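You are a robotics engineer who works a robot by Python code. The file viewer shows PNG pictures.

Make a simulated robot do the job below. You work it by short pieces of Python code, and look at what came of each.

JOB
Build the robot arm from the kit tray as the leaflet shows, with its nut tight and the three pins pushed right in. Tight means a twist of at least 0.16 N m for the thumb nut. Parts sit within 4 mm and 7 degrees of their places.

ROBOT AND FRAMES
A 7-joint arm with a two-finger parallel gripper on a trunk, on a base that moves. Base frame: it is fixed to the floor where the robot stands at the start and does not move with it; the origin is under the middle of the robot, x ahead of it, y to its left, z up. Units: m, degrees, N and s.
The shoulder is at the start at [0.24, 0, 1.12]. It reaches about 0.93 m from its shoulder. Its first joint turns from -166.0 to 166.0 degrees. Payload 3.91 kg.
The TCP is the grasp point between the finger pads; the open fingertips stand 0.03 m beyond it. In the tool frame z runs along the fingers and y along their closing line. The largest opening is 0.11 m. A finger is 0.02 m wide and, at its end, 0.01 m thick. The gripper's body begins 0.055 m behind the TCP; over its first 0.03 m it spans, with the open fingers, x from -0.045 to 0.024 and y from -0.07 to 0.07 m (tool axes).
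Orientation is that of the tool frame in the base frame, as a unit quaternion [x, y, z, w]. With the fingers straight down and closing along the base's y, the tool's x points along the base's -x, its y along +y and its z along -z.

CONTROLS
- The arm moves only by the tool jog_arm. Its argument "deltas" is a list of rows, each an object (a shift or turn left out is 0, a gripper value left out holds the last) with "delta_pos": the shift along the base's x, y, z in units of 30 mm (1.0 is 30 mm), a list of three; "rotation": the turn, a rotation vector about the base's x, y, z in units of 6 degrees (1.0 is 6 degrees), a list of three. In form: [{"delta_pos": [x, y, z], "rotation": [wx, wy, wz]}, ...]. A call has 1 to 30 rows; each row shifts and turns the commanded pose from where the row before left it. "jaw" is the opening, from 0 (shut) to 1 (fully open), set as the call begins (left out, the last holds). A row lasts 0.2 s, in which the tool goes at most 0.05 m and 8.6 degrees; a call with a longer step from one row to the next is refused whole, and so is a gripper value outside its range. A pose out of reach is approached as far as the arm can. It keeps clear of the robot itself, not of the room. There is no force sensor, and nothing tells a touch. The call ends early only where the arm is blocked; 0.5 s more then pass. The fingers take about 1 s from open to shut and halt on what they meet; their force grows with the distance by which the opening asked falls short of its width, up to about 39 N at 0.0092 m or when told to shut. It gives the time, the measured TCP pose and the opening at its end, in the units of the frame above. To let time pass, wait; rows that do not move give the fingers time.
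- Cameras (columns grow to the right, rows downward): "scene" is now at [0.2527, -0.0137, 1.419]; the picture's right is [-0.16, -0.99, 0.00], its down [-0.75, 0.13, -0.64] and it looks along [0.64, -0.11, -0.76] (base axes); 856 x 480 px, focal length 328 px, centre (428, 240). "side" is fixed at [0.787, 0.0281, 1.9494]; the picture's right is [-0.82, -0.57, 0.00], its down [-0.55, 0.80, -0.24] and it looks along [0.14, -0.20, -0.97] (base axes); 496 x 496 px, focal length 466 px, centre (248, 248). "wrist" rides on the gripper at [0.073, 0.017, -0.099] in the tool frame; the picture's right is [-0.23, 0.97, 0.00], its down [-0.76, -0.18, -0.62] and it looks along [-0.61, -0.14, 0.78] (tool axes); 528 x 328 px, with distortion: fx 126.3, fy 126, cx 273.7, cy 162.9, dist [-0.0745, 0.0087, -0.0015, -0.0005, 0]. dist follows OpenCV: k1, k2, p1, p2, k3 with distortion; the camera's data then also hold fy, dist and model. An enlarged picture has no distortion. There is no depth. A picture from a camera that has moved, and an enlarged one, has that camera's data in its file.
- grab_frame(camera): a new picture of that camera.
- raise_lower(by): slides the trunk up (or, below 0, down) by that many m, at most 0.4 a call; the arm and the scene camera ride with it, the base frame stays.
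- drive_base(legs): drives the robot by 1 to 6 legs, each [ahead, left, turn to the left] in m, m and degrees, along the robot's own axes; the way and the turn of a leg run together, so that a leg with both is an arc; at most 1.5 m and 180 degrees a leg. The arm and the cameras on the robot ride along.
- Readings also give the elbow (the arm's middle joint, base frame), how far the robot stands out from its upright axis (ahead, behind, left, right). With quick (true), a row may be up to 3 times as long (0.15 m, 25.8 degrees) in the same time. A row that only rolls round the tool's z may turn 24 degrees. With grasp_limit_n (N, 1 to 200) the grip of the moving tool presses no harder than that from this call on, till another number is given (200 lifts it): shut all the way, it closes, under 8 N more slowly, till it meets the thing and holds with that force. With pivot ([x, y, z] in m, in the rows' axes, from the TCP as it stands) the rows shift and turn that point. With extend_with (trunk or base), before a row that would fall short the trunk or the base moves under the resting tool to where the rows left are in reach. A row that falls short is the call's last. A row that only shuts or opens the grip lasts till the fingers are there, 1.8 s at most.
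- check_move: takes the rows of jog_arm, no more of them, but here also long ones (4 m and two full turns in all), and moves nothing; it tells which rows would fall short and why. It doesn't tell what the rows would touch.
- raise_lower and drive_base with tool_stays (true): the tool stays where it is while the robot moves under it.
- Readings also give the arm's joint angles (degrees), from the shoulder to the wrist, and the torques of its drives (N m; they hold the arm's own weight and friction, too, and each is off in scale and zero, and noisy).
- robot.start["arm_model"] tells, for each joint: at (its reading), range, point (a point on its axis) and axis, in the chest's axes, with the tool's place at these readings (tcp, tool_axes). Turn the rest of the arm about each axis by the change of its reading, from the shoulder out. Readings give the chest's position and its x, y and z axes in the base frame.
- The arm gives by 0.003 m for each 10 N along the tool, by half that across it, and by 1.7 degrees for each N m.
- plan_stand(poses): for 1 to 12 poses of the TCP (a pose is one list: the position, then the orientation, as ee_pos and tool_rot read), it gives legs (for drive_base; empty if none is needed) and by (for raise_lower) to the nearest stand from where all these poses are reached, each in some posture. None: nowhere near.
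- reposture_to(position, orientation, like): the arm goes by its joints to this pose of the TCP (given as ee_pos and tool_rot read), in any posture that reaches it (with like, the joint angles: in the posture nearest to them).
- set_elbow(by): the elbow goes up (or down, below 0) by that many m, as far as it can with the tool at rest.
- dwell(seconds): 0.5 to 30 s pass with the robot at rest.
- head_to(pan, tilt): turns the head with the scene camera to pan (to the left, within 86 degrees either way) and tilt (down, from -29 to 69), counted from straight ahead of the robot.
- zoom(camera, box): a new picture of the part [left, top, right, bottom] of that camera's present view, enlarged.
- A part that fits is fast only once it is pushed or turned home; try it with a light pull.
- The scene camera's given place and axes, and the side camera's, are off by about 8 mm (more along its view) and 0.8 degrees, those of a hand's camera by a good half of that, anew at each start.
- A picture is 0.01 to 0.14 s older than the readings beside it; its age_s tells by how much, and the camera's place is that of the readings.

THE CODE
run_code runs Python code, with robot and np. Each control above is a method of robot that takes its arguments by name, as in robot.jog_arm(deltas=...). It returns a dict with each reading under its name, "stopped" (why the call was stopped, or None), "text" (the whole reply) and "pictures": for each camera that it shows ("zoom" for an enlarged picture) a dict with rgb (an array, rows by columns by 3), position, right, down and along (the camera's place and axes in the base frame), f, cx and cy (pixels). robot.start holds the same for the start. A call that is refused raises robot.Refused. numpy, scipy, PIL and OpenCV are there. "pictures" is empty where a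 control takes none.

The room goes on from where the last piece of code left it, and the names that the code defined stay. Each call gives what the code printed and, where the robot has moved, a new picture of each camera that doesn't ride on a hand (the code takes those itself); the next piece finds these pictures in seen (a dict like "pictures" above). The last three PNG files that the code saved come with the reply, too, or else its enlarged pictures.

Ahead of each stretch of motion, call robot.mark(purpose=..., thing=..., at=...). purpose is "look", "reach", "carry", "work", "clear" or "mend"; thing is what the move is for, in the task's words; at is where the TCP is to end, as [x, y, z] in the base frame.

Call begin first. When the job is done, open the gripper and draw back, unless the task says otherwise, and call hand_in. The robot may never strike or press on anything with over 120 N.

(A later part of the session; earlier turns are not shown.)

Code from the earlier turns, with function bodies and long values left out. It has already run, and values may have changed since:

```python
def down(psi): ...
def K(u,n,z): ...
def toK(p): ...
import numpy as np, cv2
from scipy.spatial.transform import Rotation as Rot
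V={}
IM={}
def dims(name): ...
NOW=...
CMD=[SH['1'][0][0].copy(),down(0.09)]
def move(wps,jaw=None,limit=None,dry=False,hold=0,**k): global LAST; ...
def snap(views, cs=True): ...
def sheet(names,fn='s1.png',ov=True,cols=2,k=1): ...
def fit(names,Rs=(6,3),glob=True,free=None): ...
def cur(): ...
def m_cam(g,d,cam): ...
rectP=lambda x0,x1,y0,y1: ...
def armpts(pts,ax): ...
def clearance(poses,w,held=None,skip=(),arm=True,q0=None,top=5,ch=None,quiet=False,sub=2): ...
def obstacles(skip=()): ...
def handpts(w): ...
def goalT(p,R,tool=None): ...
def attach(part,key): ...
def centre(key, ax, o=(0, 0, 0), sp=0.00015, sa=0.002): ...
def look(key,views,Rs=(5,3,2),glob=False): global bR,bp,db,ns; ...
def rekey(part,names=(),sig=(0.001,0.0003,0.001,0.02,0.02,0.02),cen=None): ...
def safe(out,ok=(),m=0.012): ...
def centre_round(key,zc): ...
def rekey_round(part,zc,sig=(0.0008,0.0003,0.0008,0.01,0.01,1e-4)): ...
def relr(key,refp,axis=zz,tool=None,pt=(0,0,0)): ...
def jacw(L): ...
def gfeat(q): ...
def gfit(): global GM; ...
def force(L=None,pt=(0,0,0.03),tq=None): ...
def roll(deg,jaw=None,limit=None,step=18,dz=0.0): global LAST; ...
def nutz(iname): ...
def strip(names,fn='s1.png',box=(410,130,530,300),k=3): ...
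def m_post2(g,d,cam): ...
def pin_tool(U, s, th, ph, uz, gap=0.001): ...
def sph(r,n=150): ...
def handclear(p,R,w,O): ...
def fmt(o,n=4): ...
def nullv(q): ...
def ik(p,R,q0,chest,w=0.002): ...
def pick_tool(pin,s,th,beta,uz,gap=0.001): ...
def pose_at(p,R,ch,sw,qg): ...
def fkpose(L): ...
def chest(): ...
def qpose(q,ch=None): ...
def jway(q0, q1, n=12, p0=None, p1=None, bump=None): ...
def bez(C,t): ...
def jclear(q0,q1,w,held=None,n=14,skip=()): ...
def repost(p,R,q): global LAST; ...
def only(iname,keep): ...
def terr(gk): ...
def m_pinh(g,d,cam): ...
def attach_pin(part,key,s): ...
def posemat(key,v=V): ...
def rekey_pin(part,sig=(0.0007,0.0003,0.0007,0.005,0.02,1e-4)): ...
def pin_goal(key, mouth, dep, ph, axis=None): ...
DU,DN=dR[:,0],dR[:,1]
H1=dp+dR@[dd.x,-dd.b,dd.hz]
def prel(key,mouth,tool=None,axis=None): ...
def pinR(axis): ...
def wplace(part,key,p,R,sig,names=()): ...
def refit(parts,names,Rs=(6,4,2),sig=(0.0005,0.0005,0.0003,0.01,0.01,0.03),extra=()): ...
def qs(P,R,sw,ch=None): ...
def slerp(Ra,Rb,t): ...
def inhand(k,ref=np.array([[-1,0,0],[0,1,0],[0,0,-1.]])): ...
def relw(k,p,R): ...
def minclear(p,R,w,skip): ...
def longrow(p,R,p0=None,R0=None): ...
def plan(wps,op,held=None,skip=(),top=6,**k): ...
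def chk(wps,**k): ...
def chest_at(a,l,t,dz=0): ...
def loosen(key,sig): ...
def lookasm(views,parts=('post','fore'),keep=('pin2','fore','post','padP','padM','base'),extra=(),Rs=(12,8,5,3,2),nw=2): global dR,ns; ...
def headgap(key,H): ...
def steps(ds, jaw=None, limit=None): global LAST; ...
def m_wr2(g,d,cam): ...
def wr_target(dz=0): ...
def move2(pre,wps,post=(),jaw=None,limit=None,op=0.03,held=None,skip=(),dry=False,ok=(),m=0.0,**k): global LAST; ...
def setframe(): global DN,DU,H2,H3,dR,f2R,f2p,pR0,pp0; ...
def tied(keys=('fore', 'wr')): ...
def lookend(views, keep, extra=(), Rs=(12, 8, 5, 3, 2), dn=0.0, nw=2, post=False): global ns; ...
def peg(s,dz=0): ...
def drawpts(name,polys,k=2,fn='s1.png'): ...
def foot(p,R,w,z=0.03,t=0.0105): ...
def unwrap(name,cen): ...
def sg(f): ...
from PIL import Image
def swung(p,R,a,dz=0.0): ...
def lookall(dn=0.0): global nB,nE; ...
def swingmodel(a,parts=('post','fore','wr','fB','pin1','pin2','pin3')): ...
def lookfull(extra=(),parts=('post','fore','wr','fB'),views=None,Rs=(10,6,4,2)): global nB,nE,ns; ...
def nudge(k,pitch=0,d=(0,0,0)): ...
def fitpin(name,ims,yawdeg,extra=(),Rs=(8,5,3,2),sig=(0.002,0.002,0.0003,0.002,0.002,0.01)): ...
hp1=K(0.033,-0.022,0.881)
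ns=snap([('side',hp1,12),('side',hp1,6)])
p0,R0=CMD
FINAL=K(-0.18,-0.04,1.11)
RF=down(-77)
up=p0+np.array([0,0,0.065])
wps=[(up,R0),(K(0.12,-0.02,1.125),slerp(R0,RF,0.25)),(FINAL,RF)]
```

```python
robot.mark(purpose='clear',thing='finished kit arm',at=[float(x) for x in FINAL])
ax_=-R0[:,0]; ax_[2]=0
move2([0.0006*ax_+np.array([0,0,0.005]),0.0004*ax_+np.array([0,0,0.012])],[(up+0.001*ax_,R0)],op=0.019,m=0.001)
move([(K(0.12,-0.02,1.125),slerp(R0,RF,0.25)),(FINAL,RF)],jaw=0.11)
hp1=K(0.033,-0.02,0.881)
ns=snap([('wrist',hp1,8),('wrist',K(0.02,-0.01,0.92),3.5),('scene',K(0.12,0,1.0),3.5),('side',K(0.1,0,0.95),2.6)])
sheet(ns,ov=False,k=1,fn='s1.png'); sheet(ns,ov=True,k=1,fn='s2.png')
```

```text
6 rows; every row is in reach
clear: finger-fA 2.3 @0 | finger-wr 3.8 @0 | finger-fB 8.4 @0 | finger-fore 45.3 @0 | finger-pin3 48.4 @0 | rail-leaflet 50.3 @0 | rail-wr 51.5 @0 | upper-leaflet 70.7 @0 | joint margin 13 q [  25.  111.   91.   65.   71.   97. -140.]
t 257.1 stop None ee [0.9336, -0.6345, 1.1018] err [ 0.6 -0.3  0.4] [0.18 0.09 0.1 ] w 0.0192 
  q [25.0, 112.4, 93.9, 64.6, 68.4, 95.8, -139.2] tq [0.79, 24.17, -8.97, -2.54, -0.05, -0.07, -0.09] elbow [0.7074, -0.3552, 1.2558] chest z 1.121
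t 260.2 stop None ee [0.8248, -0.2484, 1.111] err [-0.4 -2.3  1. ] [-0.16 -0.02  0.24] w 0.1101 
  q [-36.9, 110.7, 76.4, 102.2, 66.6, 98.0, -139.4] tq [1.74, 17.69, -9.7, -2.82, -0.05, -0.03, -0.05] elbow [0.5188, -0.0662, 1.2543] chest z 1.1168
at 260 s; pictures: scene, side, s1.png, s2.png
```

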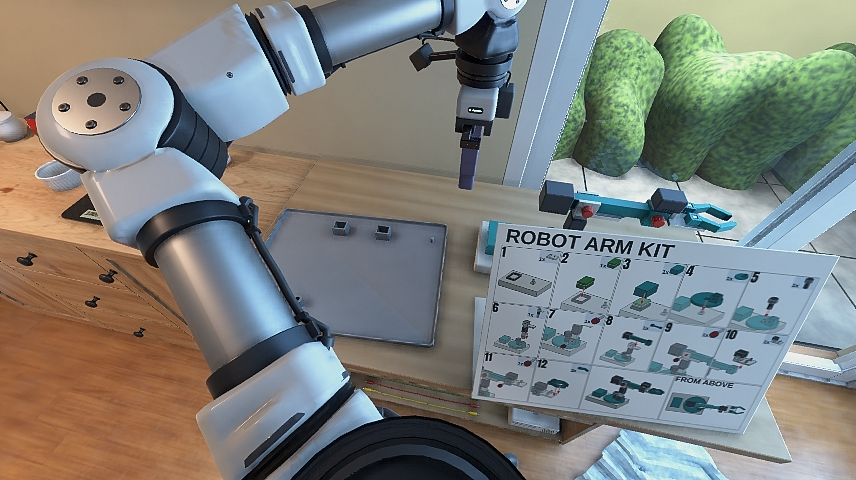

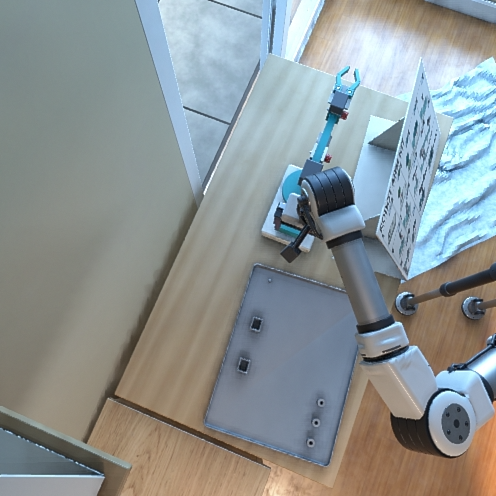

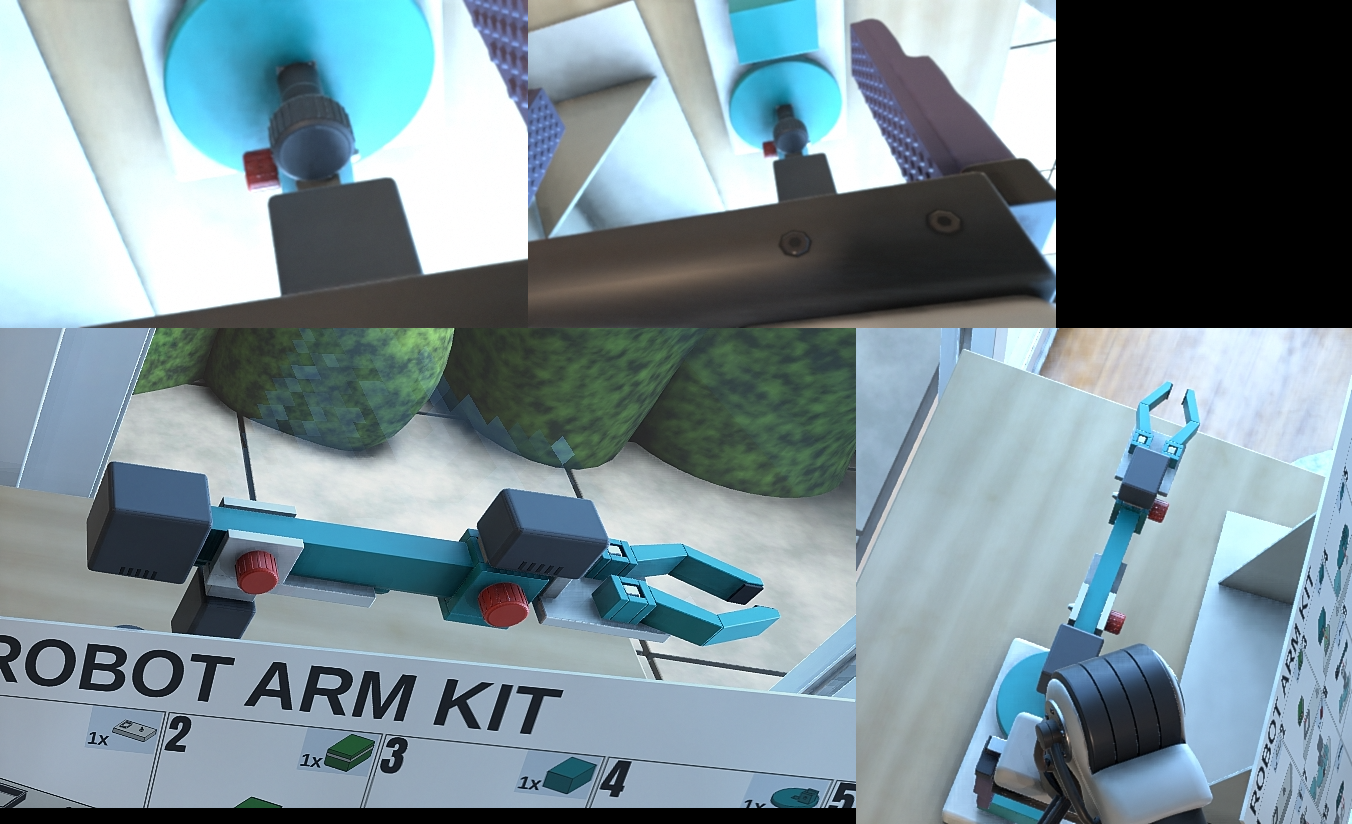

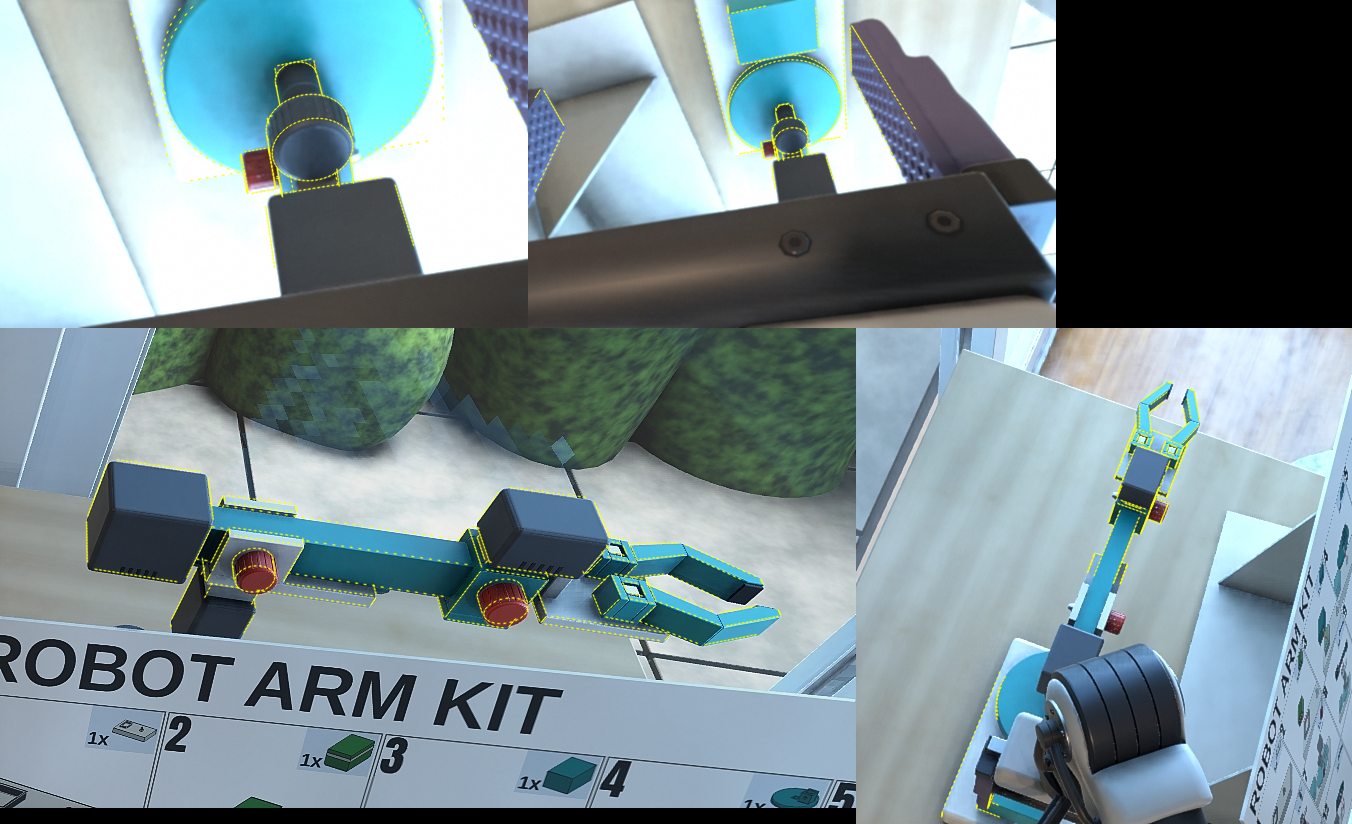

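```python
setframe()
c2=posemat(NOW['fore'][1])
VP_=[('wrist',hp1,14),('wrist',K(-0.08,0,0.865),7),('side',H2+0.004*DN,14),('side',H3+0.004*DN,14)]
ns=snap(VP_); sheet(ns,ov=False,k=2,fn='s1.png')
vs=[('wrist',K(-0.02,0,0.88),5),('wrist',K(-0.07,0,0.87),4),('scene',peg(0)[0]+0.02*DU,7),('scene',H2+0.02*DU,6),('side',peg(0)[0]+0.015*DU,8),('side',H2+0.03*DU,8),('side',H3,9)]
ns=snap(vs)
parts=('post','fore','wr','fB','fA','pin2','pin3')
for n in ns[:2]: only(n,['base','cov','disc','nut','pin1','padP','padM','fore'])
for n in ns[2:]: only(n,list(parts))
fit(ns,Rs=(8,6,4,2),glob=False,free=['s:'+cur(),'cs#'+cur()]+[NOW[k][1] for k in parts]+[NOW['pin1'][1]])
for k in parts+('pin1','cov','base'):
    p,R=posemat(NOW[k][1]); print(k,(toK(p)*1000).round(1),np.degrees(Rot.from_matrix(R).as_euler('xyz')).round(2))
setframe()
headgap(NOW['pin2'][1],H2); headgap(NOW['pin3'][1],H3)
relw(NOW['fA'][1],*peg(-1)); relw(NOW['fB'][1],*peg(1))
sheet(ns,ov=True,k=1,fn='s2.png',cols=3)
```

```text
122wr0 | cov 65 0.20 | disc 94 0.84 | base 45 0.19 | fore 10 0.46 | nut 45 0.77 | pin1 19 0.47 | padP 56 0.81
122wr1 | cov 62 0.26 | disc 76 0.91 | base 57 0.26 | fore 5 0.34 | nut 38 0.65 | pin1 19 0.33 | padP 45 0.49 | padM 5 0.85
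122sc2 | fore 102 0.39 | wr 151 0.48 | fA 156 0.41 | fB 119 0.43 | pin3 49 0.49
122sc3 | post 186 0.28 | fore 245 0.21 | wr 49 0.40 | pin2 44 0.35 | pin3 41 0.40
122si4 | fore 81 0.38 | wr 216 0.55 | fA 145 0.34 | fB 135 0.57 | pin3 43 0.75
122si5 | post 45 0.57 | fore 99 0.25 | pin3 23 0.64
122si6 | post 40 0.53 | fore 166 0.29 | wr 217 0.42 | fA 91 0.47 | fB 43 0.55 | pin3 55 0.70
post [ 32.7   0.1 865.6] [  0.51   0.33 -76.29]
fore [ 33.4  -0.8 982.3] [  0.3    0.32 -77.21]
wr [148.3  -1.2 987.2] [  0.16  -0.24 -77.24]
fB [ 200.5   12.6 1004.4] [  0.76   3.37 -77.07]
fA [ 200.7  -15.4 1004.2] [ -0.03   3.52 -77.42]
pin2 [  34.7   19.  1000.6] [ 89.25  -0.   -78.61]
pin3 [ 149.8   19.  1004.3] [ 90.96   0.02 -78.74]
pin1 [ 33.5  19.5 881.1] [ 90.     0.   -76.52]
cov [-98.   -0.2 852.8] [ -0.59   0.89 -77.3 ]
base [  0.1  -0.3 852.8] [ -0.17  -0.01 -77.34]
head-mouth u,n,z [ 0.03 -0.72 -0.99]
head-mouth u,n,z [ 0.23 -0.8  -0.44]
rel mm [ 0.11 -0.13  1.74] deg [-0.19  3.76 -0.18]
rel mm [-0.15 -0.16  1.83] deg [0.59 3.61 0.13]
at 260 s; pictures: s2.png
```

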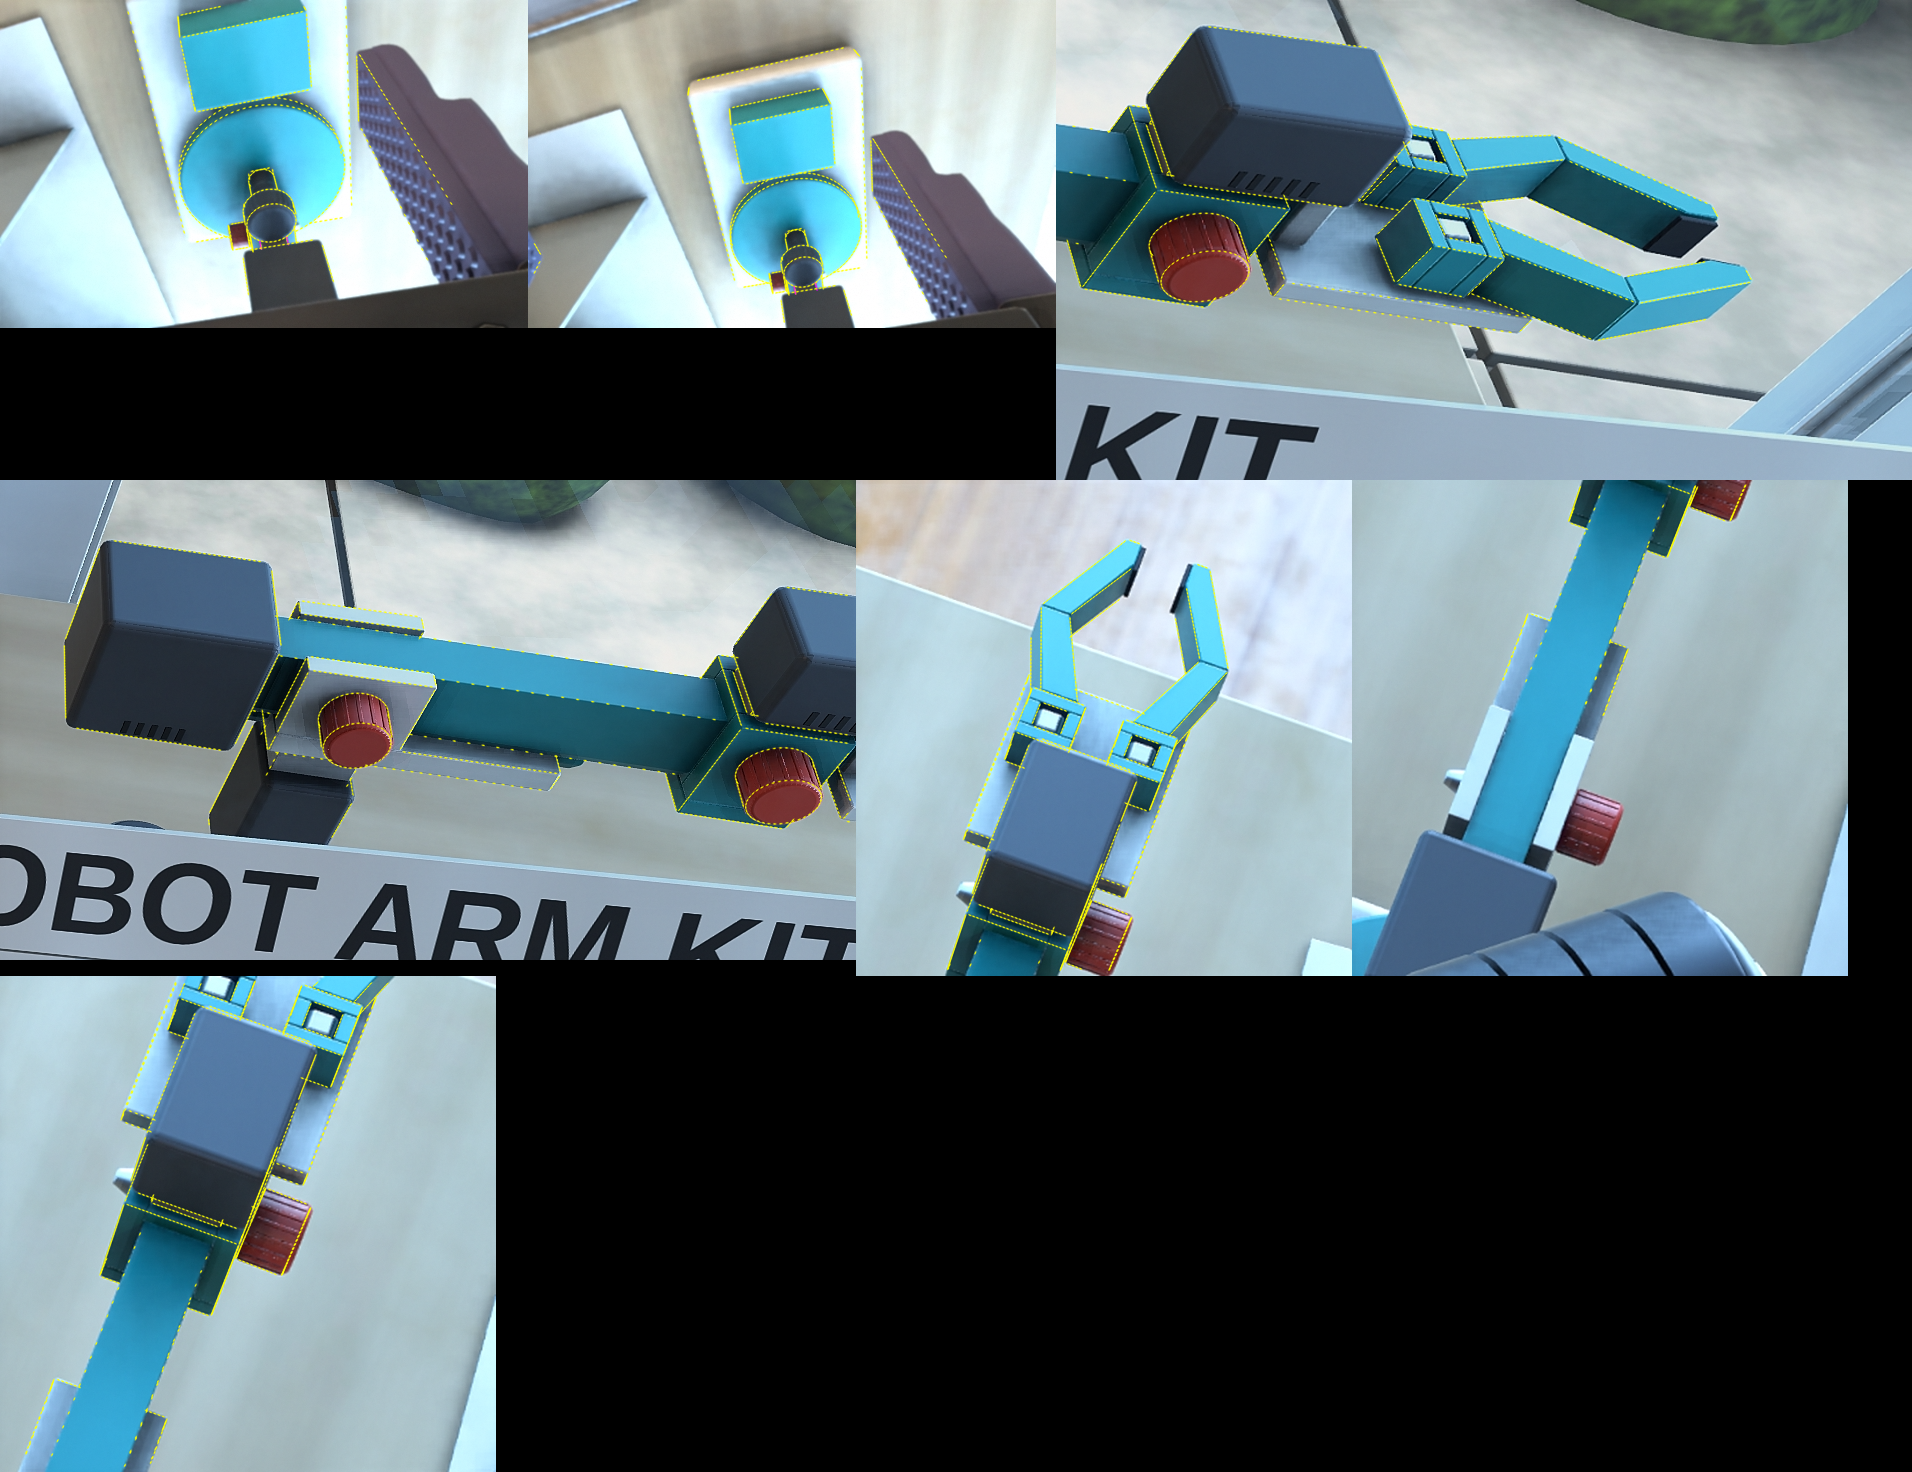

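```python
ns=snap(VP_); sheet(ns,ov=False,k=1,fn='s1.png')
a=IM['112si1']['rgb'][255:335,160:265]; b=IM['116si1']['rgb'][255:335,160:265]
def enh(x):
    x=x.astype(float).mean(2); x=np.clip((x-25)/(110-25),0,1)*255
    return np.array(Image.fromarray(x.astype(np.uint8)).resize((x.shape[1]*6,x.shape[0]*6),Image.BICUBIC))
Image.fromarray(np.hstack([enh(a),enh(b)])).save('s2.png')
s0=robot.start['pictures']['side']['rgb']; s1=robot.grab_frame(camera='side')['pictures']['side']['rgb']
Image.fromarray(np.hstack([s0,s1])).resize((1488,744),Image.BICUBIC).save('s3.png')
```

```text
at 260 s; pictures: s1.png, s2.png, s3.png
```

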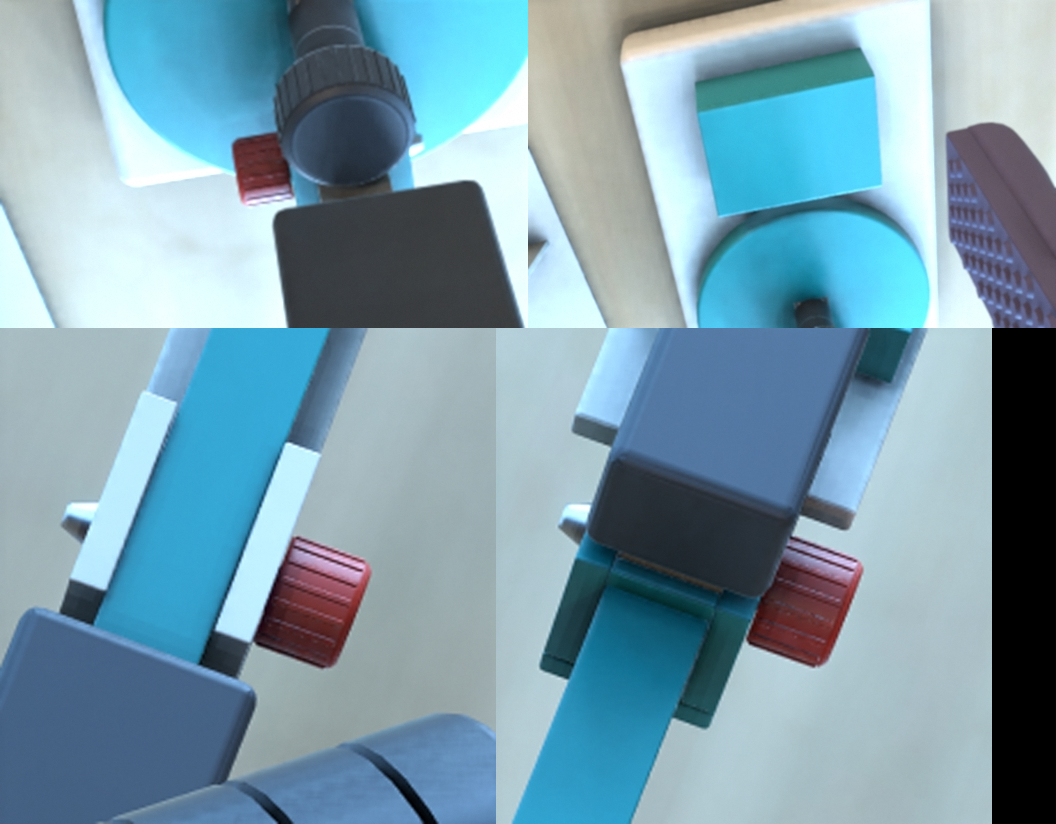

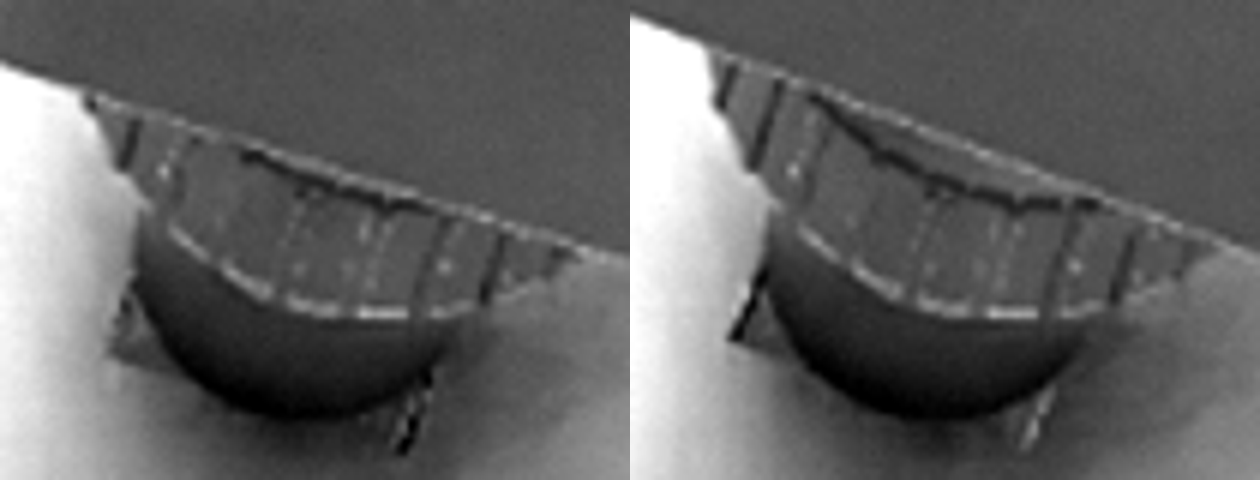

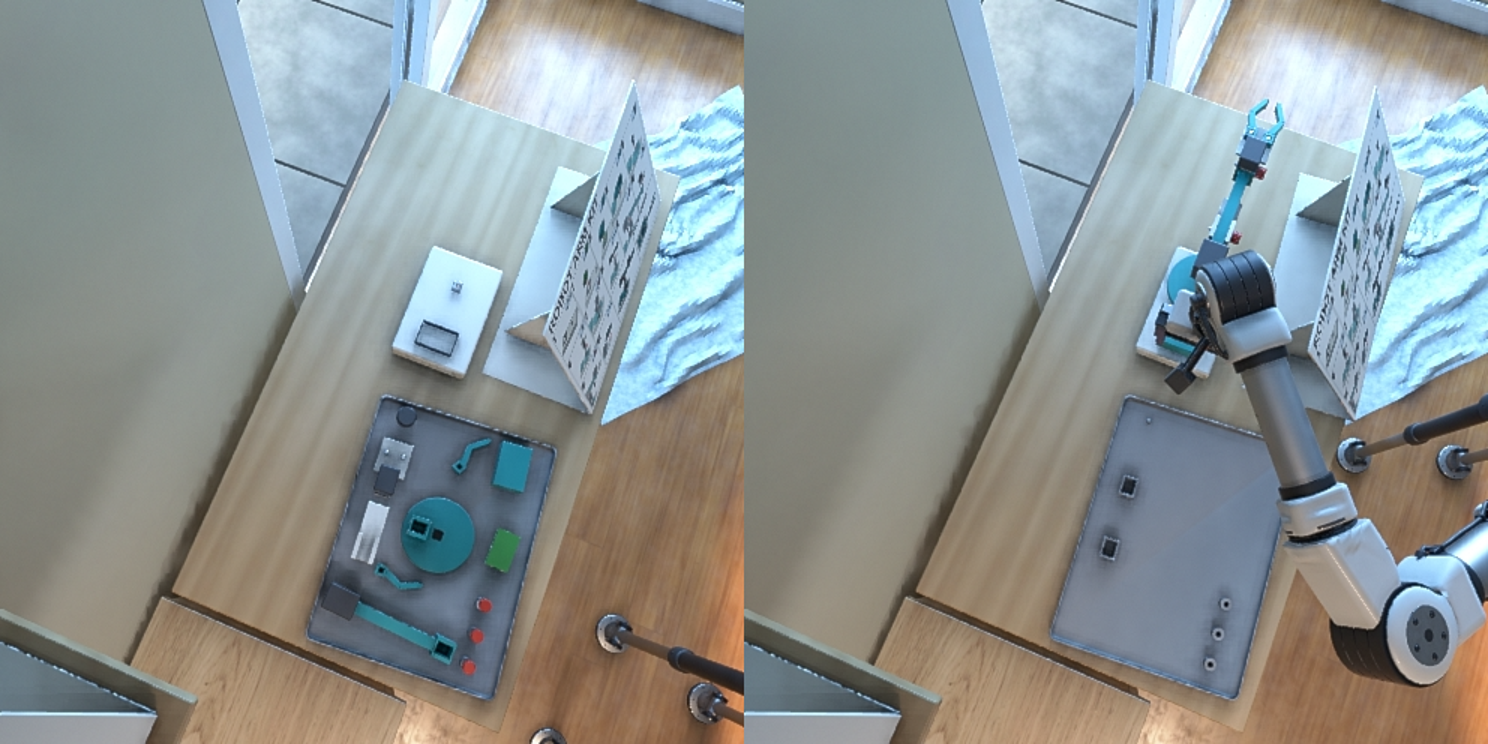

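Request:
hand_in()

```text
Handed in.
```

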